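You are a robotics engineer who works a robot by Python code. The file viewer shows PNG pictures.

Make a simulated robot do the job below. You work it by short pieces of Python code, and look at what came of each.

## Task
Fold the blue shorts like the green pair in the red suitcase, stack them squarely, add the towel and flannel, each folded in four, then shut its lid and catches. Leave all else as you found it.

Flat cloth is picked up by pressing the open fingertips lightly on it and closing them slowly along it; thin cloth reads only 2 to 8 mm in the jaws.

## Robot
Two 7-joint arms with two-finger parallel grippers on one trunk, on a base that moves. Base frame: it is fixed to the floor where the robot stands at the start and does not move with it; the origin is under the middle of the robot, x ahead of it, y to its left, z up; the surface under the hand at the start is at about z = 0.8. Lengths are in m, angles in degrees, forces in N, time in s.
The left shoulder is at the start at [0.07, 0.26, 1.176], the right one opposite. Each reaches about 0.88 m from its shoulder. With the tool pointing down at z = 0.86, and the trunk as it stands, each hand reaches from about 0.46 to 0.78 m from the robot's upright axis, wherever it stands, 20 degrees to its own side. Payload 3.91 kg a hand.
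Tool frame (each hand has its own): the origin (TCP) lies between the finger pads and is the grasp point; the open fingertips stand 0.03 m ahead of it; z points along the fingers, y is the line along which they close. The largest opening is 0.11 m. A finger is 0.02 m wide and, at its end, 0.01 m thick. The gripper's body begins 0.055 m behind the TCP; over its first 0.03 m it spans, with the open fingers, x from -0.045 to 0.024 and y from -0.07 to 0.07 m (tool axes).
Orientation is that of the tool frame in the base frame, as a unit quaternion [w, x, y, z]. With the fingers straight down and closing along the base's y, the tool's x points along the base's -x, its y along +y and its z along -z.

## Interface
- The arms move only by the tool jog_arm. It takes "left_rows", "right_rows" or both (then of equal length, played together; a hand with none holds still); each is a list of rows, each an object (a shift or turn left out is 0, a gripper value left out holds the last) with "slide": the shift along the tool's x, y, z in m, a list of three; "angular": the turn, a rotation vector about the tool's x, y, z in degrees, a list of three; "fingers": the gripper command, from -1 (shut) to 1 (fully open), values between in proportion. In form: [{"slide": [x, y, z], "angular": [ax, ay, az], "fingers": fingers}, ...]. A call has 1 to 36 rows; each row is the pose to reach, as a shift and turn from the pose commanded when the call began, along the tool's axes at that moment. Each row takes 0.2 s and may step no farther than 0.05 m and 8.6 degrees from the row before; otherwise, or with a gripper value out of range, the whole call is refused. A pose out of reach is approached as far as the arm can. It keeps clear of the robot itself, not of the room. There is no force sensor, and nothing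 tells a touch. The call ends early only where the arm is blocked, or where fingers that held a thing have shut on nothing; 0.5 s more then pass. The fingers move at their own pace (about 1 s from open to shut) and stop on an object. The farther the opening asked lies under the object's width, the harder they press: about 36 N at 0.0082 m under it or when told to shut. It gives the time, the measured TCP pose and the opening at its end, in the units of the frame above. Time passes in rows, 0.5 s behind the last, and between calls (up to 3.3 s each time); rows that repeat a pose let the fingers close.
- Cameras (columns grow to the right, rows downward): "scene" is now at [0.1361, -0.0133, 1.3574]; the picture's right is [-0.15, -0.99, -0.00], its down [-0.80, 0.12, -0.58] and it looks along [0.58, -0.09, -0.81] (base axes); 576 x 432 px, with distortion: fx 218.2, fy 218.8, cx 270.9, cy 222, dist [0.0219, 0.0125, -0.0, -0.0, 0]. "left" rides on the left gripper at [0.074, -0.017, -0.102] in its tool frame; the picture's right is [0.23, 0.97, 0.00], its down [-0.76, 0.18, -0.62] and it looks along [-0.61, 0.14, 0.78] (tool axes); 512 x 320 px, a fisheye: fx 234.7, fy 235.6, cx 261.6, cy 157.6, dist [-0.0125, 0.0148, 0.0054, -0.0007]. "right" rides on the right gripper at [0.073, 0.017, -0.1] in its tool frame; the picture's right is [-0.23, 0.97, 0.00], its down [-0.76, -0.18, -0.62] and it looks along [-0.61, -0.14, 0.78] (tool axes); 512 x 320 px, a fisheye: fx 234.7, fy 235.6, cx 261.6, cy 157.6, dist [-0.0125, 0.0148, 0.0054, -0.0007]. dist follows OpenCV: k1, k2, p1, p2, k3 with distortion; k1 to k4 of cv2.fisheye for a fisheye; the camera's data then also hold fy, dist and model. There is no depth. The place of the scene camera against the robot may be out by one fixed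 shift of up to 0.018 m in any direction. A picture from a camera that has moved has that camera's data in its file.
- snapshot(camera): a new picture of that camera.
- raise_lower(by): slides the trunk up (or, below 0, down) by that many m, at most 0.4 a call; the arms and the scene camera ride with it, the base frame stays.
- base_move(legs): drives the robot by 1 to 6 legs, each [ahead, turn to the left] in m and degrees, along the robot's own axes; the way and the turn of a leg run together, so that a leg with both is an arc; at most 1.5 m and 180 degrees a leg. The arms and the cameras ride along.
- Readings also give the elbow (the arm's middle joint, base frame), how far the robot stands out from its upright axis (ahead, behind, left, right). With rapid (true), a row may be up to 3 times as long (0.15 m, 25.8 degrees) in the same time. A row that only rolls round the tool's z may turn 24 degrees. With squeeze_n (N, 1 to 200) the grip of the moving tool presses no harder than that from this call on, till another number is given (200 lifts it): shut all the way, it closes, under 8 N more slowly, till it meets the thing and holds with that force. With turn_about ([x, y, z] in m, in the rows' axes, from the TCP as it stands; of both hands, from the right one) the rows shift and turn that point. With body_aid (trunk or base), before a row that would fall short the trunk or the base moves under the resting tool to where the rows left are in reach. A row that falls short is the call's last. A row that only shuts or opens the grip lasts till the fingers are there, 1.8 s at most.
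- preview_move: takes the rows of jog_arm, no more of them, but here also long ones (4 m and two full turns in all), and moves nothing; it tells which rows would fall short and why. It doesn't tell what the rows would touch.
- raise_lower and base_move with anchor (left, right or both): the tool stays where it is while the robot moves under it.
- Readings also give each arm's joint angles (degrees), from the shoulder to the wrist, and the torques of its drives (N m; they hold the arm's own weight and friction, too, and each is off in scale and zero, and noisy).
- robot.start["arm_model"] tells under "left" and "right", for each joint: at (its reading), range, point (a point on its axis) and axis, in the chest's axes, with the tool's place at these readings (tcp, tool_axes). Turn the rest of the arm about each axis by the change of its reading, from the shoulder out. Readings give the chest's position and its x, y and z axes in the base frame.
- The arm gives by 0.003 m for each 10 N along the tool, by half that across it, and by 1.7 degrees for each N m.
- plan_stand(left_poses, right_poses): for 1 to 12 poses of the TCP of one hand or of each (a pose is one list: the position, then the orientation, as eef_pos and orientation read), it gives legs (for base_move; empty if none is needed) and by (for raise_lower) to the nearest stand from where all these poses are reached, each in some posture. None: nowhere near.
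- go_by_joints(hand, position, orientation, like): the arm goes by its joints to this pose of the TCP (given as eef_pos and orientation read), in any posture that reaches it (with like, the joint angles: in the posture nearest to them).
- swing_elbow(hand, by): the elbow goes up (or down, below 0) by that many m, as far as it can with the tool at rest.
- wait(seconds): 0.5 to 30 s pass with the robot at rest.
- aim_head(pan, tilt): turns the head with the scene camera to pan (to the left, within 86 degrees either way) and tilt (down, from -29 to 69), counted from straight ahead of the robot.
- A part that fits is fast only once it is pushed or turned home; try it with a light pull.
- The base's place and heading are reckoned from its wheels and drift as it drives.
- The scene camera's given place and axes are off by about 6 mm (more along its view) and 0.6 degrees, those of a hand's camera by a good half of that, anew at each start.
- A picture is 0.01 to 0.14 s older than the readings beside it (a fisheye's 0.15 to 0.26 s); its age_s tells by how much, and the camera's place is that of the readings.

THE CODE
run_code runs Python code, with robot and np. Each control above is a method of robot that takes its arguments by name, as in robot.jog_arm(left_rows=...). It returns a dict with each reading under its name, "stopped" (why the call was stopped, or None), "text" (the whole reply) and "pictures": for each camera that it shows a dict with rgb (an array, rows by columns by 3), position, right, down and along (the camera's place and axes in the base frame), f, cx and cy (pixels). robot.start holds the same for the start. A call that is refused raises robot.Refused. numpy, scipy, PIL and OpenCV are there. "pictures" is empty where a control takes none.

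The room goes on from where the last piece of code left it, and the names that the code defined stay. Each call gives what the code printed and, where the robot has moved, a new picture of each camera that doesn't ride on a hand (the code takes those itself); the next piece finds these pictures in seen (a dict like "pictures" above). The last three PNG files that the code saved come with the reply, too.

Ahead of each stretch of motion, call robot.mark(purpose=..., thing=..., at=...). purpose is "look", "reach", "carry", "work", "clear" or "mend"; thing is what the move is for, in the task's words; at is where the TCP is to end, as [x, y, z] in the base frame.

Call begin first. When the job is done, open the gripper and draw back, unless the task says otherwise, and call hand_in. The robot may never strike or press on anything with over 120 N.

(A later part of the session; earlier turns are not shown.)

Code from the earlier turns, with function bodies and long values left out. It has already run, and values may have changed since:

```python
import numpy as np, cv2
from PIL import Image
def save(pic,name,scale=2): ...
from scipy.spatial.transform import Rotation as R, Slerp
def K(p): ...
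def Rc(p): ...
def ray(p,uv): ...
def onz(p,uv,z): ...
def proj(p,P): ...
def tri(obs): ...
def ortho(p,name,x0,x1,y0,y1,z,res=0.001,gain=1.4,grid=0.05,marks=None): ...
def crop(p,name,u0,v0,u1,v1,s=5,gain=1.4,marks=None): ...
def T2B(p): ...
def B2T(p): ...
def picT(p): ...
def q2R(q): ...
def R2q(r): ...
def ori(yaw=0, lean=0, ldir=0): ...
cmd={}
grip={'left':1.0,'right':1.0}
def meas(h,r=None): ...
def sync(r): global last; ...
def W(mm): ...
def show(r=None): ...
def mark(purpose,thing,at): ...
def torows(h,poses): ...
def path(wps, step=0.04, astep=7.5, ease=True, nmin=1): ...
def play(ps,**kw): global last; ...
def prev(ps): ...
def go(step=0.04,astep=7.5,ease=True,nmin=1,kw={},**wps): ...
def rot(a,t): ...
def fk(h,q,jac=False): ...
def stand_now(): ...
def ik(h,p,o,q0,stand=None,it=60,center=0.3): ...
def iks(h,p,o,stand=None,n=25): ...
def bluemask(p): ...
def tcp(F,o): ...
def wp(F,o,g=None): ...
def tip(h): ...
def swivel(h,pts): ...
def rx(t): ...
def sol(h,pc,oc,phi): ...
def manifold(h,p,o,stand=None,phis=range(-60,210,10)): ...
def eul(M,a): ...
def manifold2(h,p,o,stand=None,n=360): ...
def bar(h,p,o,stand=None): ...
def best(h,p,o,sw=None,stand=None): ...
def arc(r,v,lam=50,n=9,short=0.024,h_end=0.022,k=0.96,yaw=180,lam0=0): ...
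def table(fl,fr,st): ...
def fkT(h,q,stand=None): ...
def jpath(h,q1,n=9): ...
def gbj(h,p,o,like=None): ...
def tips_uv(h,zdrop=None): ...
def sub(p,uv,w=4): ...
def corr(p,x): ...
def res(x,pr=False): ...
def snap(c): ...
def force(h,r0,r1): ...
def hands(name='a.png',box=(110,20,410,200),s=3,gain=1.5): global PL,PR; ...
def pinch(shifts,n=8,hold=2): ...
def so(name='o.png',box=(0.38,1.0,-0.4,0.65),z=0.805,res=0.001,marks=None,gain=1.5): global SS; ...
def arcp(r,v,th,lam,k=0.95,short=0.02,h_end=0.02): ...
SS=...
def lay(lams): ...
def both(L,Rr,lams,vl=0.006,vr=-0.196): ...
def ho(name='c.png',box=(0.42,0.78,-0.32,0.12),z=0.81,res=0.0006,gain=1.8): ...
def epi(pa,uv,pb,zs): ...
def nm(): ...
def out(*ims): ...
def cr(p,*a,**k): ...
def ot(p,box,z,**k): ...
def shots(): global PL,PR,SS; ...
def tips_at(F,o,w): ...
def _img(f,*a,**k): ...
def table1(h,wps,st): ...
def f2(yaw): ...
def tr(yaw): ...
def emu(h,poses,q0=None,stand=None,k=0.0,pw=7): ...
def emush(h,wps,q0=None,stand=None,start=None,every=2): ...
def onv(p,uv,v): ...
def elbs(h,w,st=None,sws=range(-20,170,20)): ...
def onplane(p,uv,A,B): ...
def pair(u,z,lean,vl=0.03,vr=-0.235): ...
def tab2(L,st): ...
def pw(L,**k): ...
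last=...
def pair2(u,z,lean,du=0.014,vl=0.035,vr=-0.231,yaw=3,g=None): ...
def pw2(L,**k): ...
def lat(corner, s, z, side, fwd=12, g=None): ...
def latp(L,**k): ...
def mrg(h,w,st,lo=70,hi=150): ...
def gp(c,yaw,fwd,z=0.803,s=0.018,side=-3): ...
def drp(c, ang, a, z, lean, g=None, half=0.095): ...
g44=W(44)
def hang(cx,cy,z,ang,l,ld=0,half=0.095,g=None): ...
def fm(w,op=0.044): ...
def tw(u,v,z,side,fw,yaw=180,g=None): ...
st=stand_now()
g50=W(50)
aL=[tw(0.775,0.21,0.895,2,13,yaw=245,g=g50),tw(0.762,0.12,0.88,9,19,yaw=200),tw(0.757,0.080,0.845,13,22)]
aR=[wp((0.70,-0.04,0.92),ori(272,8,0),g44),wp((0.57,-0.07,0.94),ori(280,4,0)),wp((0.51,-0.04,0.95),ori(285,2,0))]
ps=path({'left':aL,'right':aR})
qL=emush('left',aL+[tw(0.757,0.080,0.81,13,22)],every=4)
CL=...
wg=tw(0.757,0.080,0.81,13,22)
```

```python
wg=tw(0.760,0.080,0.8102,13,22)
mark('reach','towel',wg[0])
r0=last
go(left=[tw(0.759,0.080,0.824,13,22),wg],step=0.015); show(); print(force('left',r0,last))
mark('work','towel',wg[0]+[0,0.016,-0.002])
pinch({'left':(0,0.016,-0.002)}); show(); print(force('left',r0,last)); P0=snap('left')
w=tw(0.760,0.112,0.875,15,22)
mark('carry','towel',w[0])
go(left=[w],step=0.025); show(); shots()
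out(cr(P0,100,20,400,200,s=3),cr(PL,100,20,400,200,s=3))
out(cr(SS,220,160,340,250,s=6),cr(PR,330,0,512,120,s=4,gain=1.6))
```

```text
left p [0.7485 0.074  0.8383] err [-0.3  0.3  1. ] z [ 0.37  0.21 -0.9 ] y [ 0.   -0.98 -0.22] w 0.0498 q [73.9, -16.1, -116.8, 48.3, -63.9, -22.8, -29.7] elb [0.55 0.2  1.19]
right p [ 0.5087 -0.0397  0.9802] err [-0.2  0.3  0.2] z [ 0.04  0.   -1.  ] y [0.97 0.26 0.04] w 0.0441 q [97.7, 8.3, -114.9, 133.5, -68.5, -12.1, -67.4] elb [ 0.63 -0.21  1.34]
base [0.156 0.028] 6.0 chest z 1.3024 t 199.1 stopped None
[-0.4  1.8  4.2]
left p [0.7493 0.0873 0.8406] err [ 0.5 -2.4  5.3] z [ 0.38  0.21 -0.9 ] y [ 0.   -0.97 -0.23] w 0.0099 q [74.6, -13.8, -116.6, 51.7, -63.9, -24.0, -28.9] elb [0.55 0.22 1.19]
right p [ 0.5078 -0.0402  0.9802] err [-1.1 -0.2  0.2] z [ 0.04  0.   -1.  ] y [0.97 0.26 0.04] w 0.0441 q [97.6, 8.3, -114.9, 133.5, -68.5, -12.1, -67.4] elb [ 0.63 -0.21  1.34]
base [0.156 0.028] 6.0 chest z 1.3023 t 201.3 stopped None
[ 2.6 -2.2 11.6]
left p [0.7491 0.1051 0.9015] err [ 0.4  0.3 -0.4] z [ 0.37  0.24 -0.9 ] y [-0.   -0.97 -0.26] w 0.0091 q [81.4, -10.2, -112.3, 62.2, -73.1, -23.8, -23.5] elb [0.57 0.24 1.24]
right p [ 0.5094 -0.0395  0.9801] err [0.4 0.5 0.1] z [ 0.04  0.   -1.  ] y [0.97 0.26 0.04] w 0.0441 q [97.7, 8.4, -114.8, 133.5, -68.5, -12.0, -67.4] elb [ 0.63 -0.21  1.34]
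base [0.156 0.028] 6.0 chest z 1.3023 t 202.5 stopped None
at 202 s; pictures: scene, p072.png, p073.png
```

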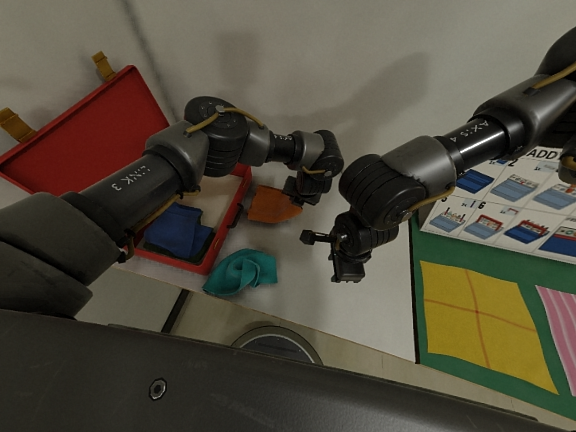

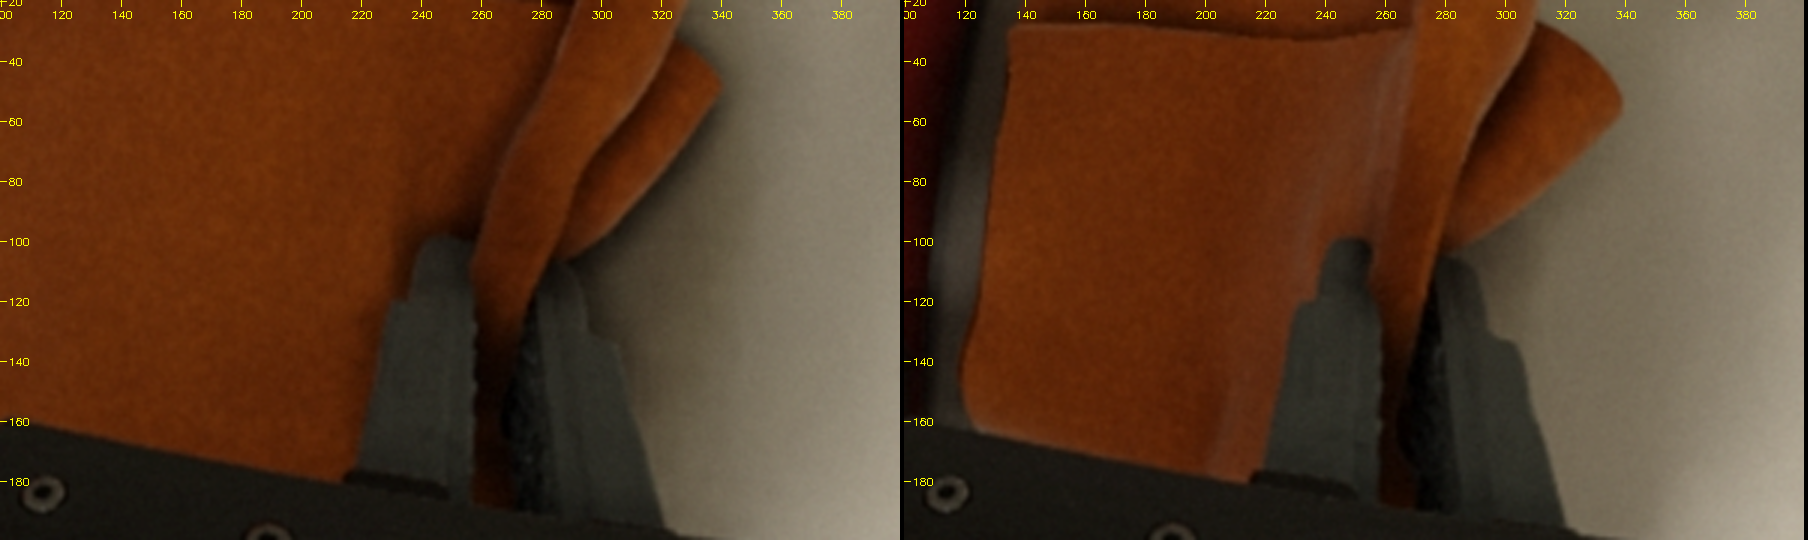

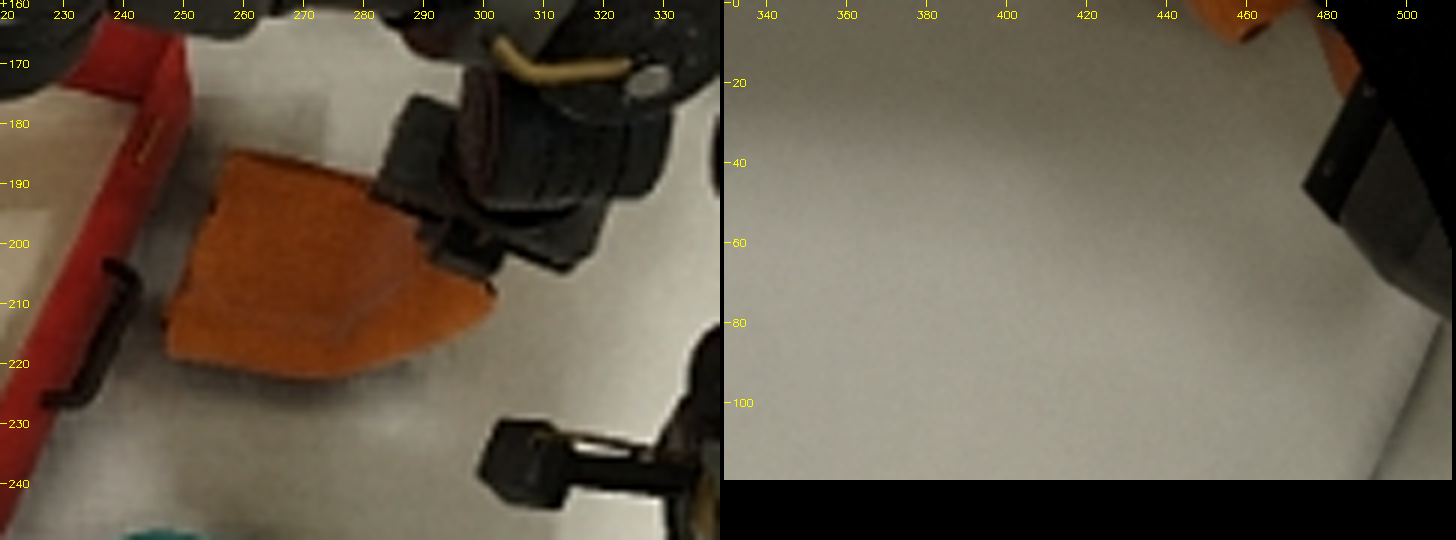

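```python
CL=[tw(0.76,0.16,0.98,19,21),tw(0.764,0.22,1.085,23,20)]
mark('carry','towel',CL[-1][0])
go(left=CL,step=0.03); show(); shots()
out(cr(PL,0,0,512,320,s=1.7),cr(SS,180,90,340,250,s=4))
```

```text
left p [0.7542 0.2097 1.1109] err [ 0.5  0.7 -0. ] z [ 0.34  0.36 -0.87] y [-0.   -0.92 -0.39] w 0.0087 q [115.0, -2.5, -125.2, 86.6, -73.9, 3.1, -15.4] elb [0.55 0.29 1.45]
right p [ 0.5094 -0.0394  0.9799] err [ 0.4  0.6 -0.1] z [ 0.04  0.   -1.  ] y [0.97 0.26 0.04] w 0.0441 q [97.6, 8.3, -114.9, 133.5, -68.5, -12.1, -67.4] elb [ 0.63 -0.21  1.34]
base [0.156 0.028] 6.0 chest z 1.3025 t 204.7 stopped None
at 206 s; pictures: scene, p074.png
```

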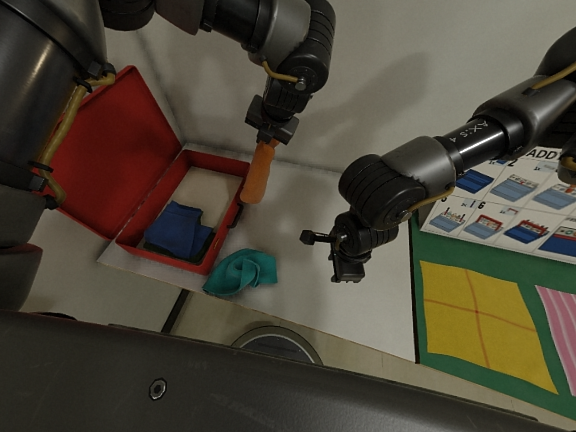

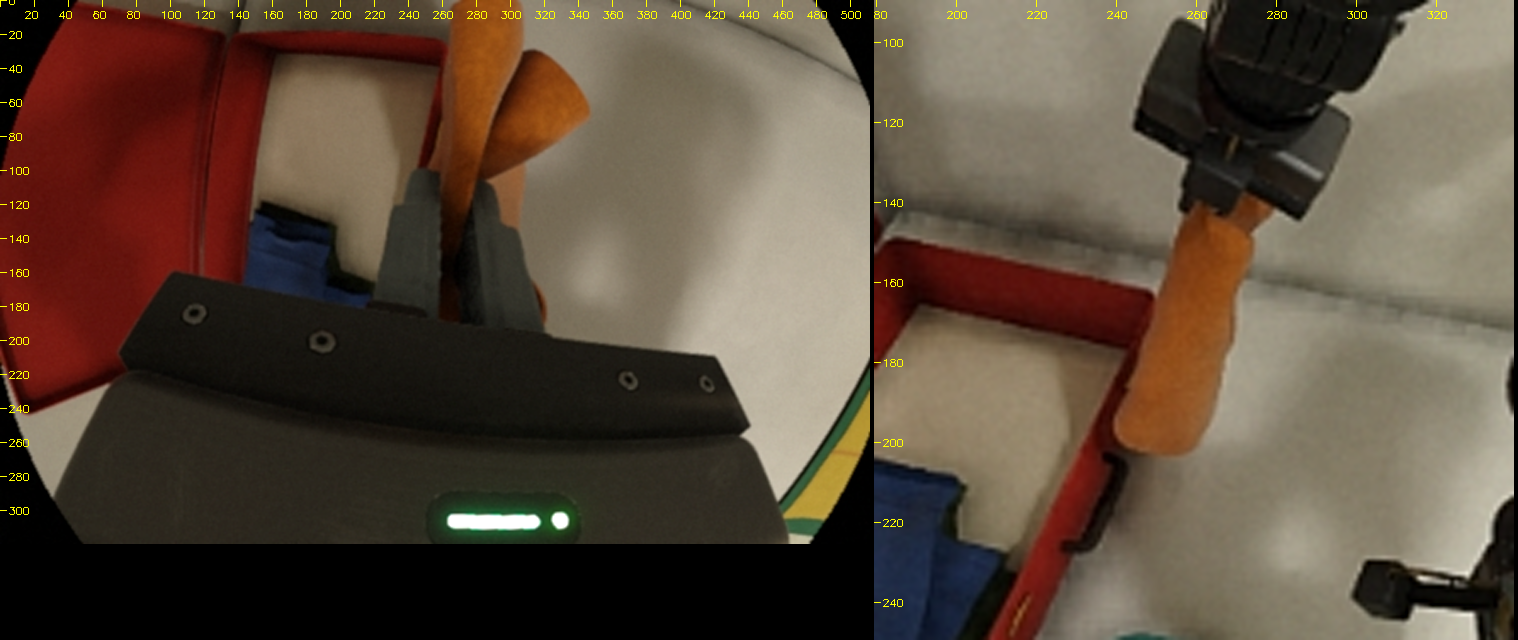

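```python
print('floor far-left',tri([(PL,(161,31)),(SS,(190.5,166))]))
print('rim far-right',tri([(PL,(260,23)),(SS,(249,162))]))
print('rim far-left',tri([(PL,(137,20)),(SS,(186,149.5))]))
print('shorts far-left',tri([(PL,(150,127)),(SS,(171.5,200))]))
out(ot(PL,(0.55,0.95,0.28,0.66),0.806,res=0.0005),ot(SS,(0.55,0.95,0.28,0.66),0.806,res=0.0005))
out(ot(PL,(0.55,0.95,0.28,0.66),0.88,res=0.0005),ot(SS,(0.55,0.95,0.28,0.66),0.88,res=0.0005))
```

```text
floor far-left (array([0.87194889, 0.59434914, 0.79821739]), [0.0023, 0.0023])
rim far-right (array([0.88171347, 0.31811567, 0.87970259]), [0.0002, 0.0002])
rim far-left (array([0.87860313, 0.5874738 , 0.88448753]), [0.0038, 0.0038])
shorts far-left (array([0.65307861, 0.53836137, 0.84703884]), [0.0005, 0.0005])
at 206 s; pictures: p075.png, p076.png
```

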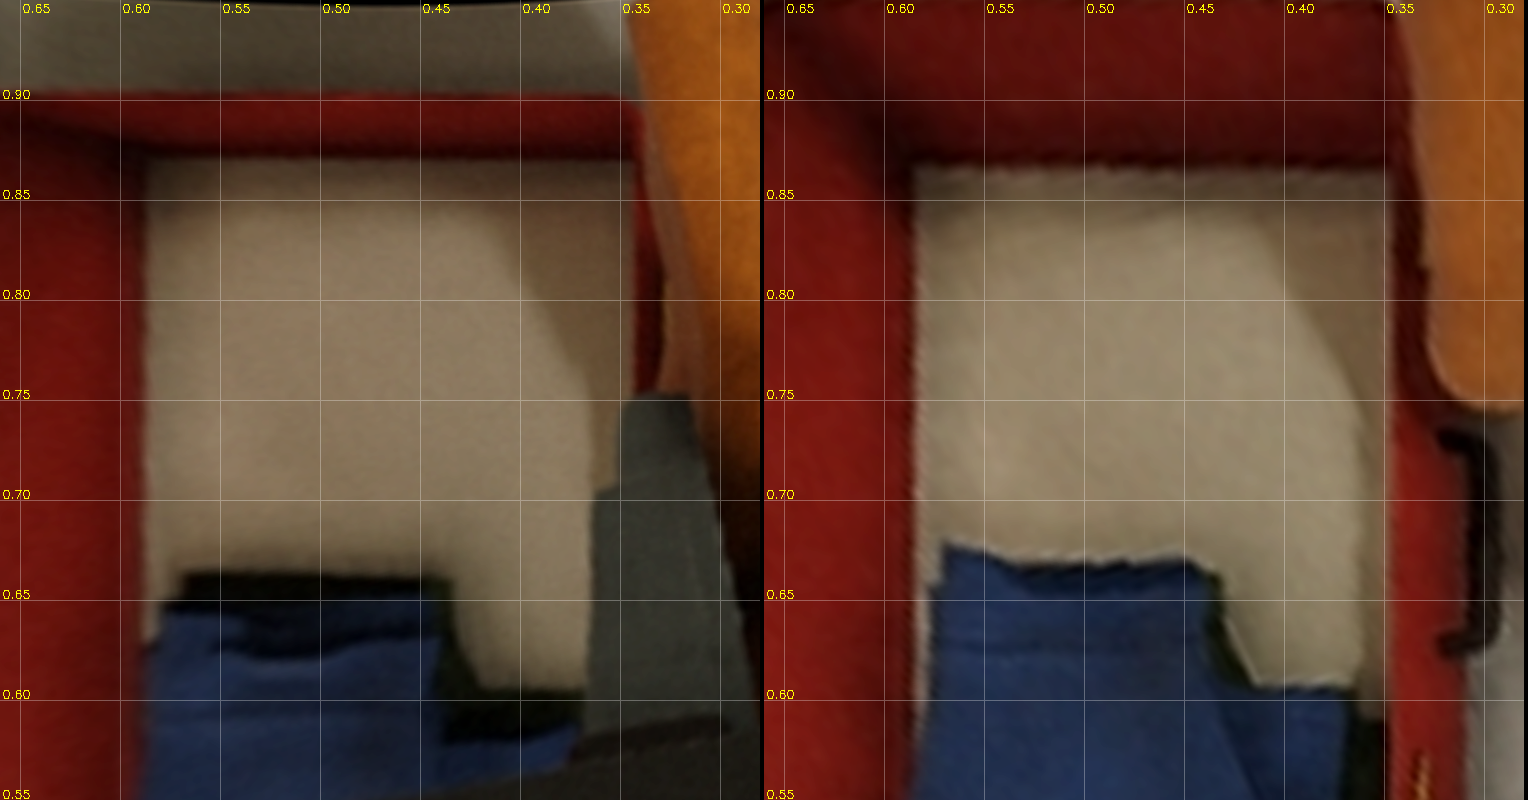

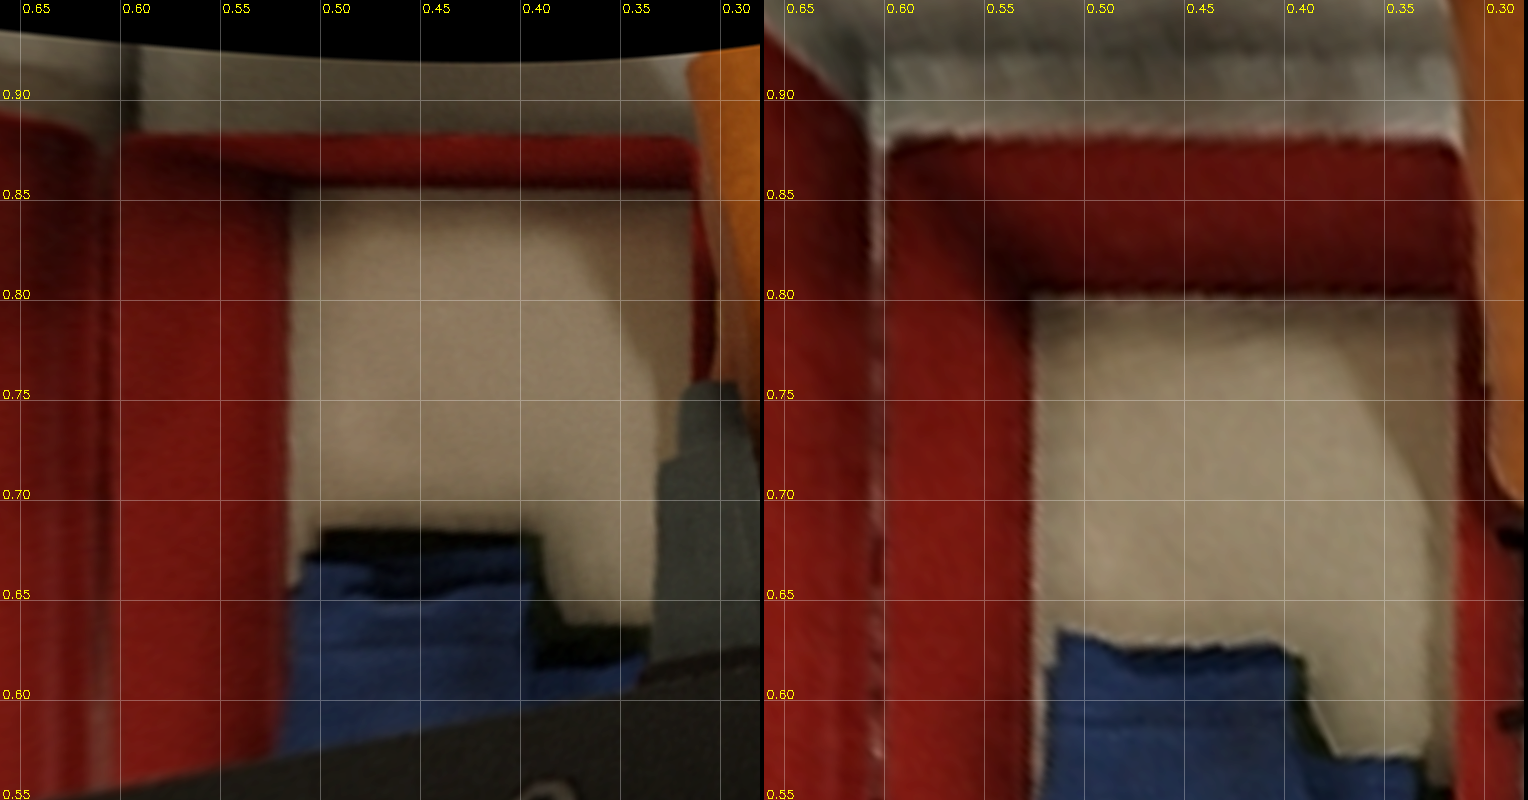

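```python
CL=[tw(0.766,0.30,1.115,27,20),tw(0.767,0.44,1.11,32,20),tw(0.767,0.515,1.07,34,20),tw(0.767,0.525,1.025,34,20)]
ps=path({'left':CL},step=0.03); pr=prev(ps); emush('left',CL,every=3)
if 'every row' in pr['text']:
    mark('carry','towel',tw(0.767,0.372,0.835,10,14)[0])
    play(ps); show(); shots()
    out(cr(PL,0,0,512,320,s=1.7),cr(SS,100,90,280,270,s=4))
```

```text
13 rows: every row is in reach
[0.75 0.23 1.12] [ 116.   -1. -126.   88.  -74.    3.  -17.] elb [0.55 0.3  1.45] w5 [0.66 0.13 1.35] err 0.000
[0.76 0.34 1.14] [ 120.   10. -132.   93.  -73.   -1.  -25.] elb [0.53 0.38 1.47] w5 [0.67 0.22 1.36] err 0.000
[0.76 0.46 1.12] [ 119.   22. -138.   92.  -70.   -9.  -37.] elb [0.51 0.45 1.45] w5 [0.67 0.33 1.34] err 0.000
[0.76 0.51 1.05] [ 109.   27. -139.   88.  -65.  -18.  -42.] elb [0.52 0.48 1.4 ] w5 [0.68 0.38 1.27] err 0.000
left p [0.7571 0.5094 1.0484] err [0.4 0.2 0. ] z [ 0.34  0.53 -0.78] y [-0.   -0.83 -0.56] w 0.0087 q [106.9, 29.1, -132.3, 87.0, -68.9, -20.8, -44.6] elb [0.51 0.49 1.38]
right p [ 0.509  -0.0396  0.98  ] err [0.1 0.4 0. ] z [ 0.04  0.   -1.  ] y [0.97 0.26 0.04] w 0.0441 q [97.6, 8.3, -114.9, 133.5, -68.5, -12.1, -67.4] elb [ 0.63 -0.21  1.34]
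base [0.156 0.028] 6.0 chest z 1.3025 t 209.2 stopped None
at 210 s; pictures: scene, p077.png
```

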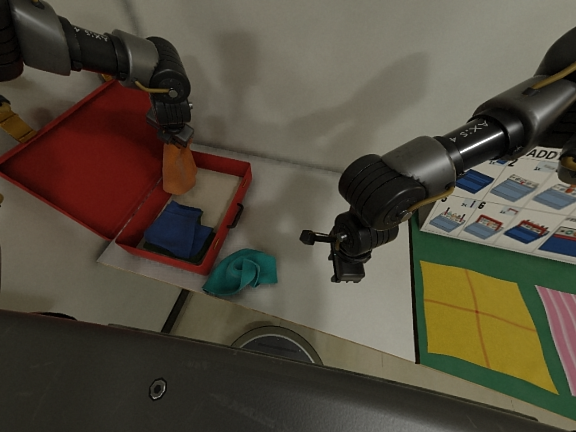

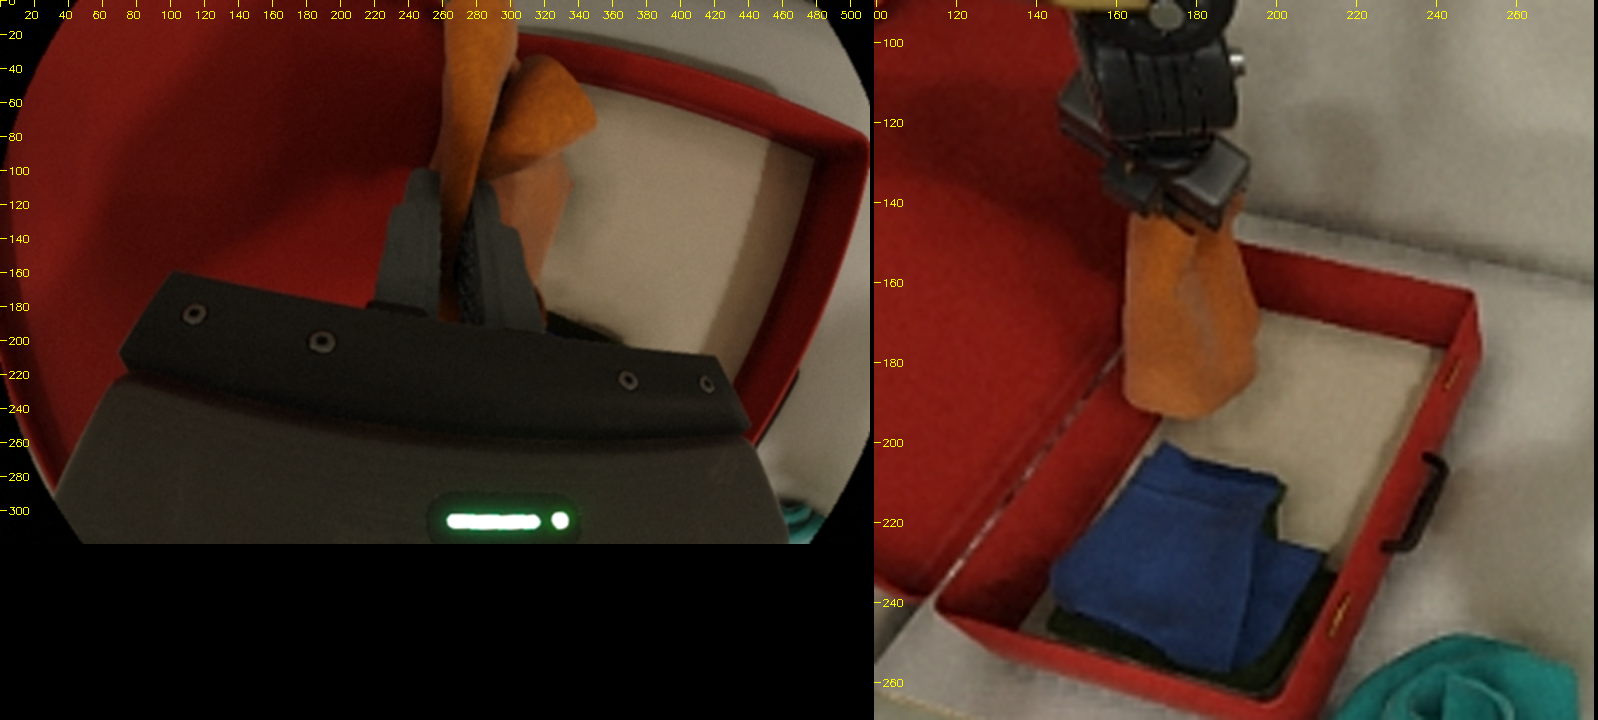

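```python
for z in (0.82,0.84,0.86):
    print(z,onz(SS,[(163,190),(178,194),(194,183),(195,168)],z).round(3).tolist(),onz(PL,[(335,108),(322,160),(331,88)],z).round(3).tolist())
print(tri([(PL,(335,108)),(SS,(195,169))]),tri([(PL,(322,165)),(SS,(194,184))]))
out(cr(PL,240,20,400,220,s=4,gain=1.3),cr(SS,150,125,215,205,s=10))
```

```text
0.82 [[0.703, 0.616, 0.82], [0.702, 0.551, 0.82], [0.769, 0.517, 0.82], [0.846, 0.551, 0.82]] [[0.781, 0.522, 0.82], [0.703, 0.52, 0.82], [0.807, 0.535, 0.82]]
0.84 [[0.691, 0.599, 0.84], [0.689, 0.536, 0.84], [0.755, 0.503, 0.84], [0.829, 0.536, 0.84]] [[0.782, 0.519, 0.84], [0.708, 0.516, 0.84], [0.806, 0.531, 0.84]]
0.86 [[0.678, 0.582, 0.86], [0.676, 0.52, 0.86], [0.74, 0.489, 0.86], [0.812, 0.52, 0.86]] [[0.782, 0.515, 0.86], [0.713, 0.513, 0.86], [0.805, 0.526, 0.86]]
(array([0.7856596 , 0.50586808, 0.88266019]), [0.0053, 0.0053]) (array([0.7200211 , 0.49295994, 0.87566265]), [0.0167, 0.0167])
at 210 s; pictures: p078.png
```

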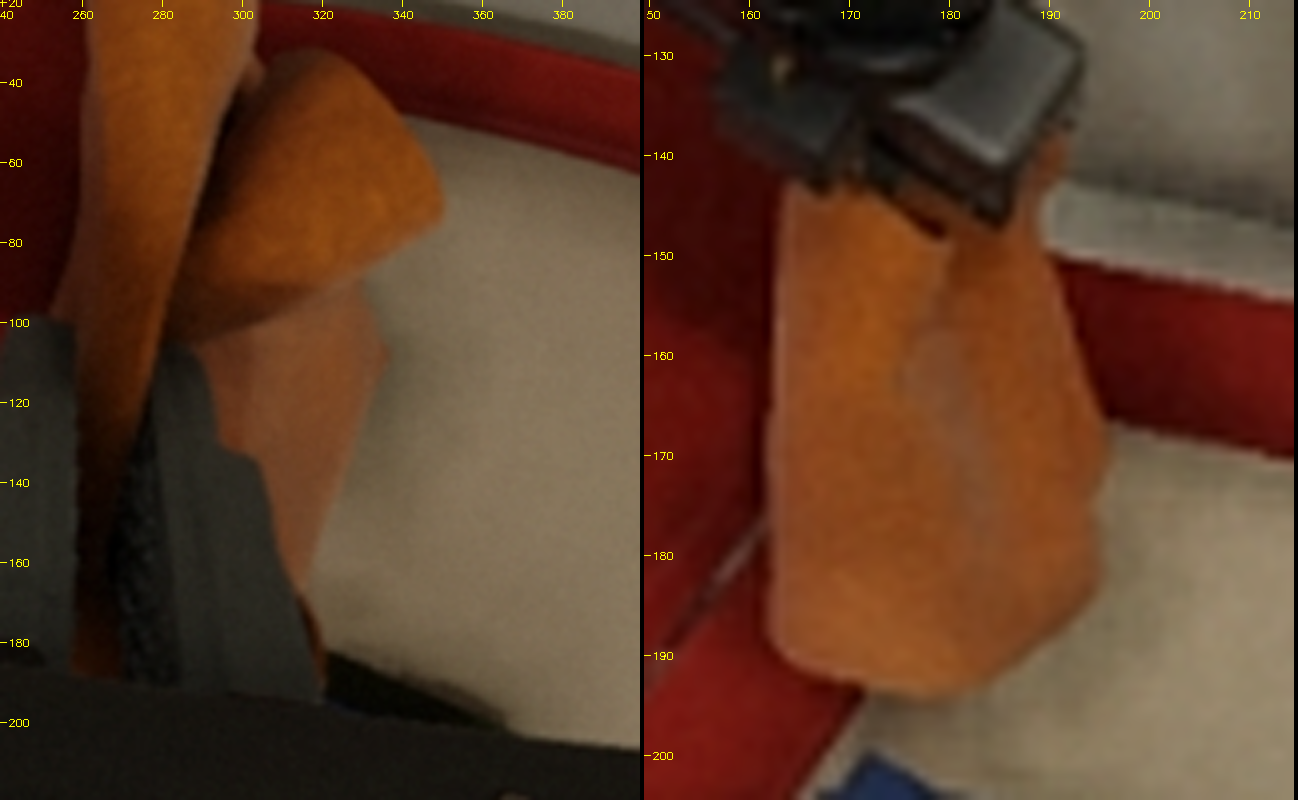

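```python
CL=[tw(0.769,0.562,1.02,38,20),tw(0.769,0.555,0.998,37,20),tw(0.769,0.51,0.965,32,19),tw(0.769,0.455,0.925,24,18),tw(0.769,0.395,0.865,14,15)]
ps=path({'left':CL},step=0.022); pr=prev(ps); emush('left',CL,every=2)
if 'every row' in pr['text']:
    play(ps); show(); shots()
    out(cr(PL,0,0,512,320,s=1.7),cr(SS,130,130,270,270,s=5))
    out(ot(PL,(0.62,0.90,0.30,0.62),0.82,res=0.0005),ot(SS,(0.62,0.90,0.30,0.62),0.82,res=0.0005))
```

```text
13 rows: every row is in reach
[0.76 0.54 1.05] [ 106.   31. -133.   85.  -68.  -22.  -48.] elb [0.51 0.5  1.38] w5 [0.69 0.41 1.26] err 0.000
[0.76 0.51 1.  ] [ 100.   29. -131.   82.  -66.  -24.  -46.] elb [0.52 0.49 1.34] w5 [0.69 0.39 1.22] err 0.000
[0.76 0.45 0.96] [  95.   26. -126.   81.  -64.  -21.  -43.] elb [0.53 0.48 1.31] w5 [0.7  0.36 1.2 ] err 0.000
[0.76 0.4  0.91] [  88.   24. -121.   76.  -60.  -16.  -44.] elb [0.54 0.46 1.28] w5 [0.7  0.34 1.16] err 0.000
[0.76 0.39 0.89] [  87.   23. -120.   74.  -58.  -15.  -45.] elb [0.54 0.46 1.27] w5 [0.71 0.34 1.15] err 0.000
left p [0.7616 0.388  0.8933] err [ 0.3 -0.   0.2] z [ 0.26  0.24 -0.94] y [-0.   -0.97 -0.24] w 0.0087 q [85.2, 23.6, -117.1, 73.3, -60.1, -16.7, -46.4] elb [0.54 0.46 1.26]
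right p [ 0.509  -0.0395  0.98  ] err [-0.   0.5  0. ] z [ 0.04  0.   -1.  ] y [0.97 0.26 0.04] w 0.0441 q [97.6, 8.3, -114.9, 133.4, -68.5, -12.2, -67.5] elb [ 0.63 -0.21  1.34]
base [0.156 0.028] 6.0 chest z 1.3031 t 213.7 stopped None
at 214 s; pictures: scene, p079.png, p080.png
```

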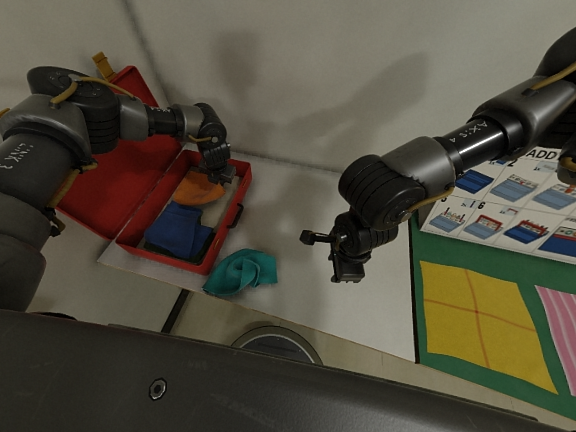

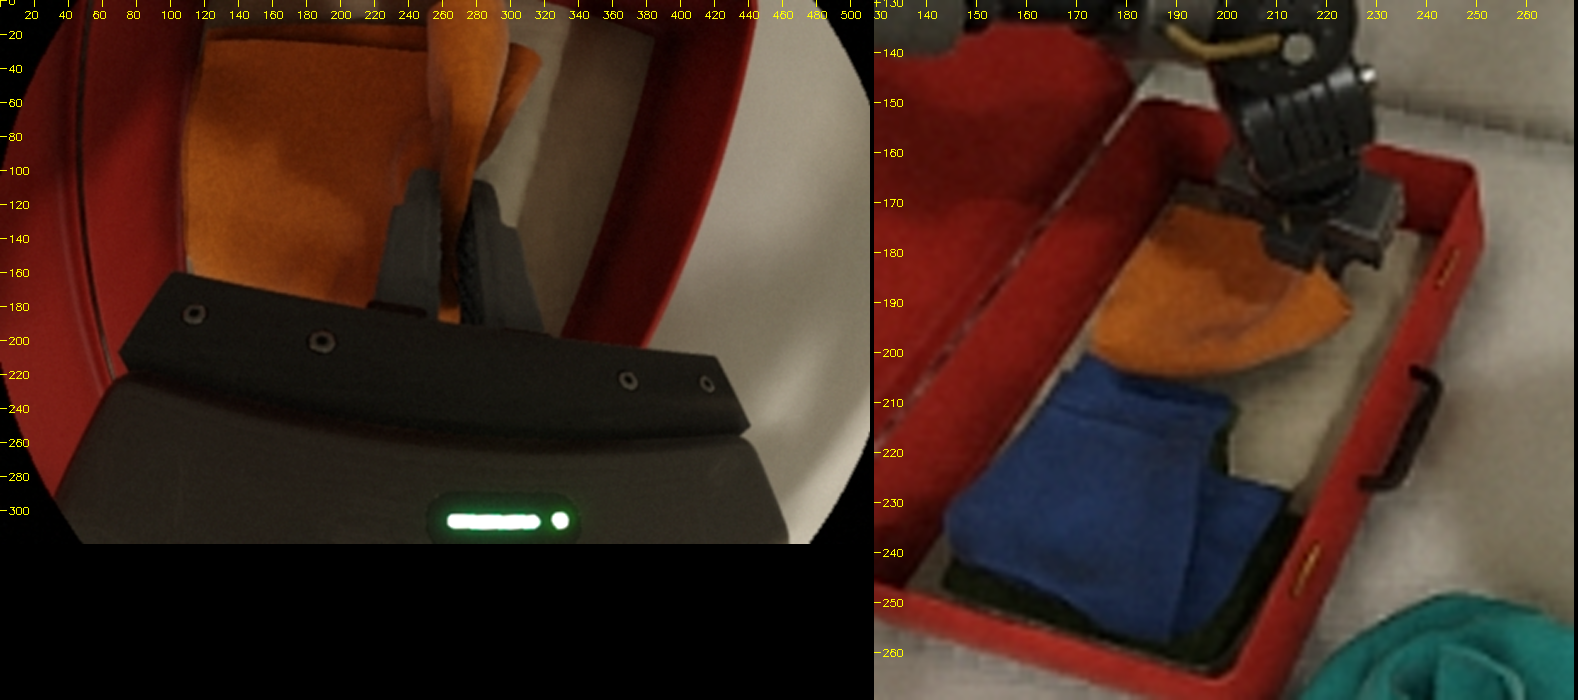

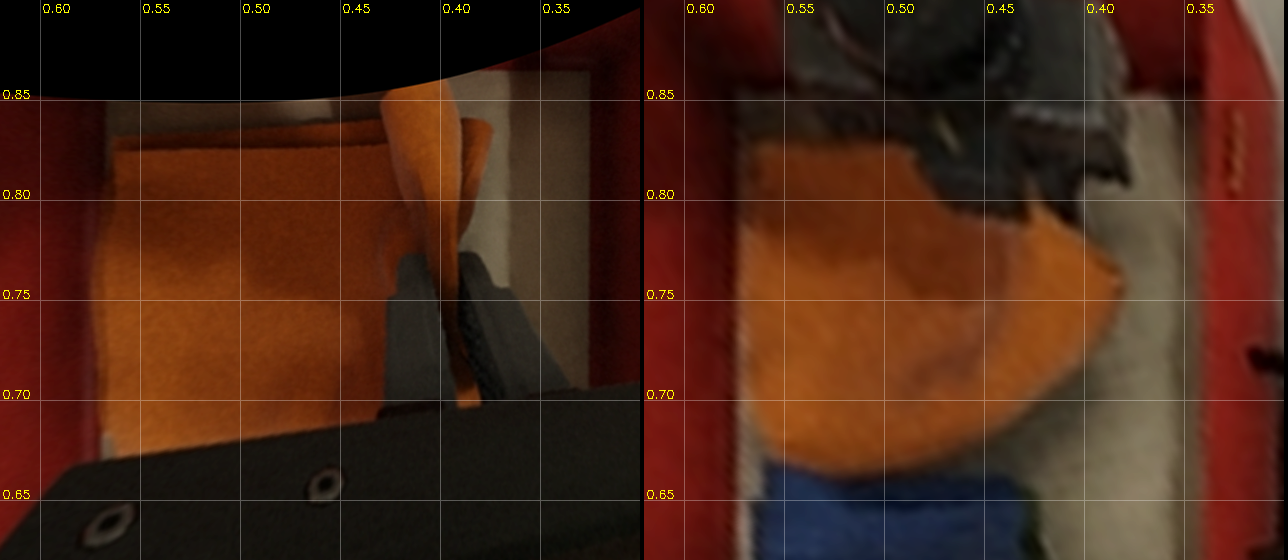

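```python
A=[tw(0.770,0.378,0.842,8,14),tw(0.770,0.371,0.828,5,14)]
B=[tw(0.770,0.371,0.828,5,14,g=W(26))]
C=[tw(0.770,0.367,0.85,4,14,g=W(26)),tw(0.770,0.365,0.885,4,14),tw(0.765,0.36,0.94,6,14)]
def chain(h,segs):
    c0=cmd[h]; g0=grip[h]; res=[]
    for wps,k in segs:
        p=path({h:wps},**k)[h]; res+=p; cmd[h]=p[-1][:2]; grip[h]=p[-1][2]
    cmd[h]=c0; grip[h]=g0; return res
ps={'left':chain('left',[(A,dict(step=0.015))])}
pr=prev({'left':chain('left',[(A,dict(step=0.015)),(B,dict(nmin=3,ease=False)),(C,dict(step=0.025))])})
if 'every row' in pr['text']:
    r0=last; play(ps); print(force('left',r0,last)); show()
    mark('clear','towel',C[-1][0])
    play({'left':chain('left',[(B,dict(nmin=3,ease=False)),(C,dict(step=0.025))])}); show(); shots()
    out(cr(PL,0,0,512,320,s=1.7),cr(SS,130,130,270,270,s=5))
    out(ot(PL,(0.62,0.90,0.30,0.62),0.82,res=0.0005),ot(SS,(0.62,0.90,0.30,0.62),0.82,res=0.0005))
```

```text
13 rows: every row is in reach
[0.6 1.3 0.7]
left p [0.7628 0.3692 0.8567] err [ 0.1  0.8 -0.3] z [ 0.25  0.08 -0.97] y [-0.   -1.   -0.09] w 0.0087 q [80.5, 24.5, -114.8, 68.9, -52.5, -11.3, -50.7] elb [0.53 0.46 1.23]
right p [ 0.5089 -0.0394  0.9801] err [-0.   0.6  0.1] z [ 0.04  0.   -1.  ] y [0.97 0.26 0.04] w 0.0441 q [97.6, 8.3, -114.9, 133.4, -68.5, -12.2, -67.5] elb [ 0.63 -0.21  1.34]
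base [0.156 0.028] 6.0 chest z 1.3032 t 215.0 stopped None
left p [0.7581 0.3579 0.9687] err [ 0.3  1.  -0.2] z [ 0.24  0.1  -0.97] y [-0.   -0.99 -0.1 ] w 0.0258 q [92.8, 27.1, -112.4, 81.7, -64.6, -8.8, -41.8] elb [0.53 0.48 1.31]
right p [ 0.5091 -0.0394  0.98  ] err [0.2 0.6 0. ] z [ 0.04  0.   -1.  ] y [0.97 0.26 0.04] w 0.0441 q [97.6, 8.3, -114.9, 133.5, -68.5, -12.1, -67.4] elb [ 0.63 -0.21  1.34]
base [0.156 0.028] 6.0 chest z 1.3026 t 218.0 stopped None
at 218 s; pictures: scene, p081.png, p082.png
```

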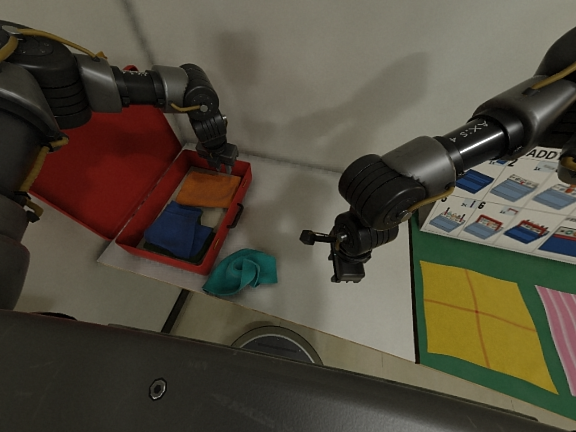

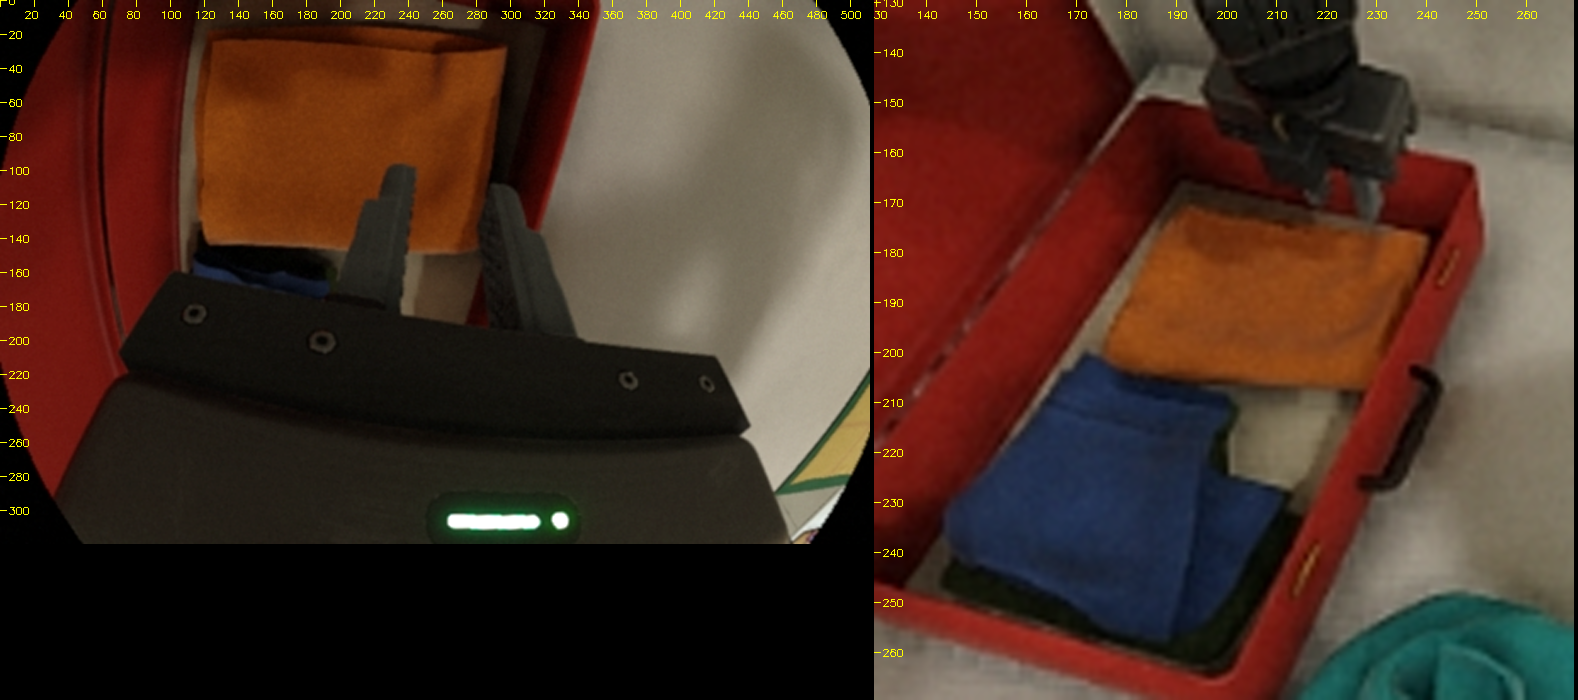

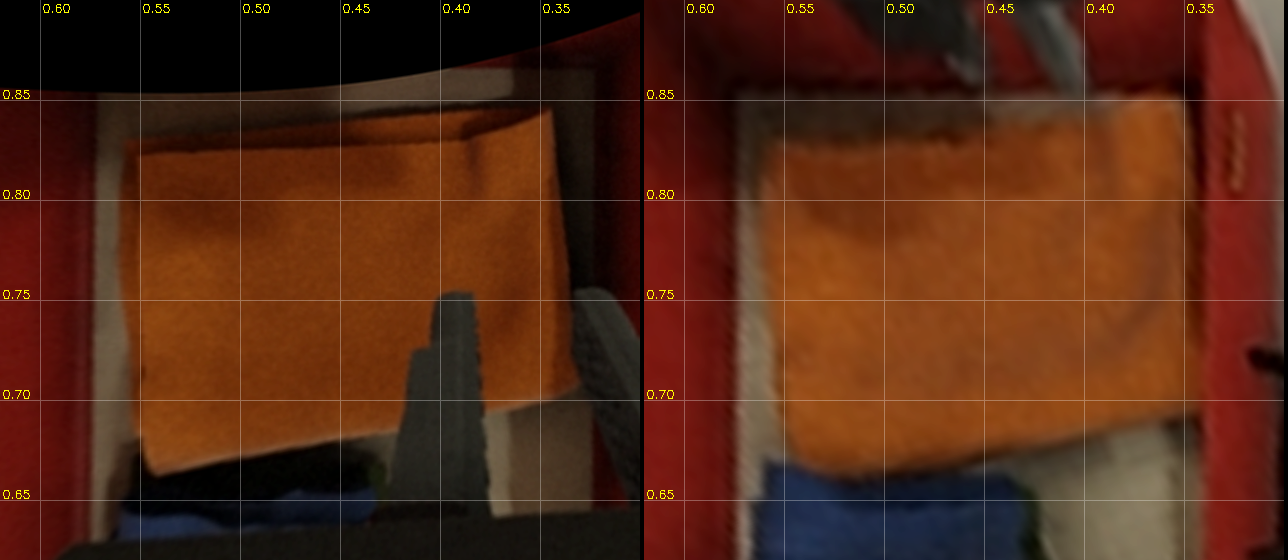

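```python
ims=[snap('scene') for _ in range(4)]
S2=dict(SS); S2['rgb']=np.mean([i['rgb'].astype(float) for i in ims]+[SS['rgb'].astype(float)],0).astype(np.uint8)
def up(fn,box,s,g=1.8):
    im=Image.open(fn).crop(box); im=im.resize((im.width*s,im.height*s),Image.LANCZOS)
    a=np.array(im.convert('RGB')).astype(float)/255; return (np.clip(a*g,0,1)**0.8*255).astype(np.uint8)
out(cr(S2,195,240,285,305,s=10,gain=1.3),ot(S2,(0.38,0.60,0.07,0.34),0.805,res=0.00035,gain=1.3))
out(up('p053.png',(890,90,1190,400),3),up('p061.png',(30,0,330,300),3))
out(up('p056.png',(950,100,1180,330),4),up('p058.png',(0,10,170,220),4))
```

```text
at 218 s; pictures: p083.png, p084.png, p085.png
```

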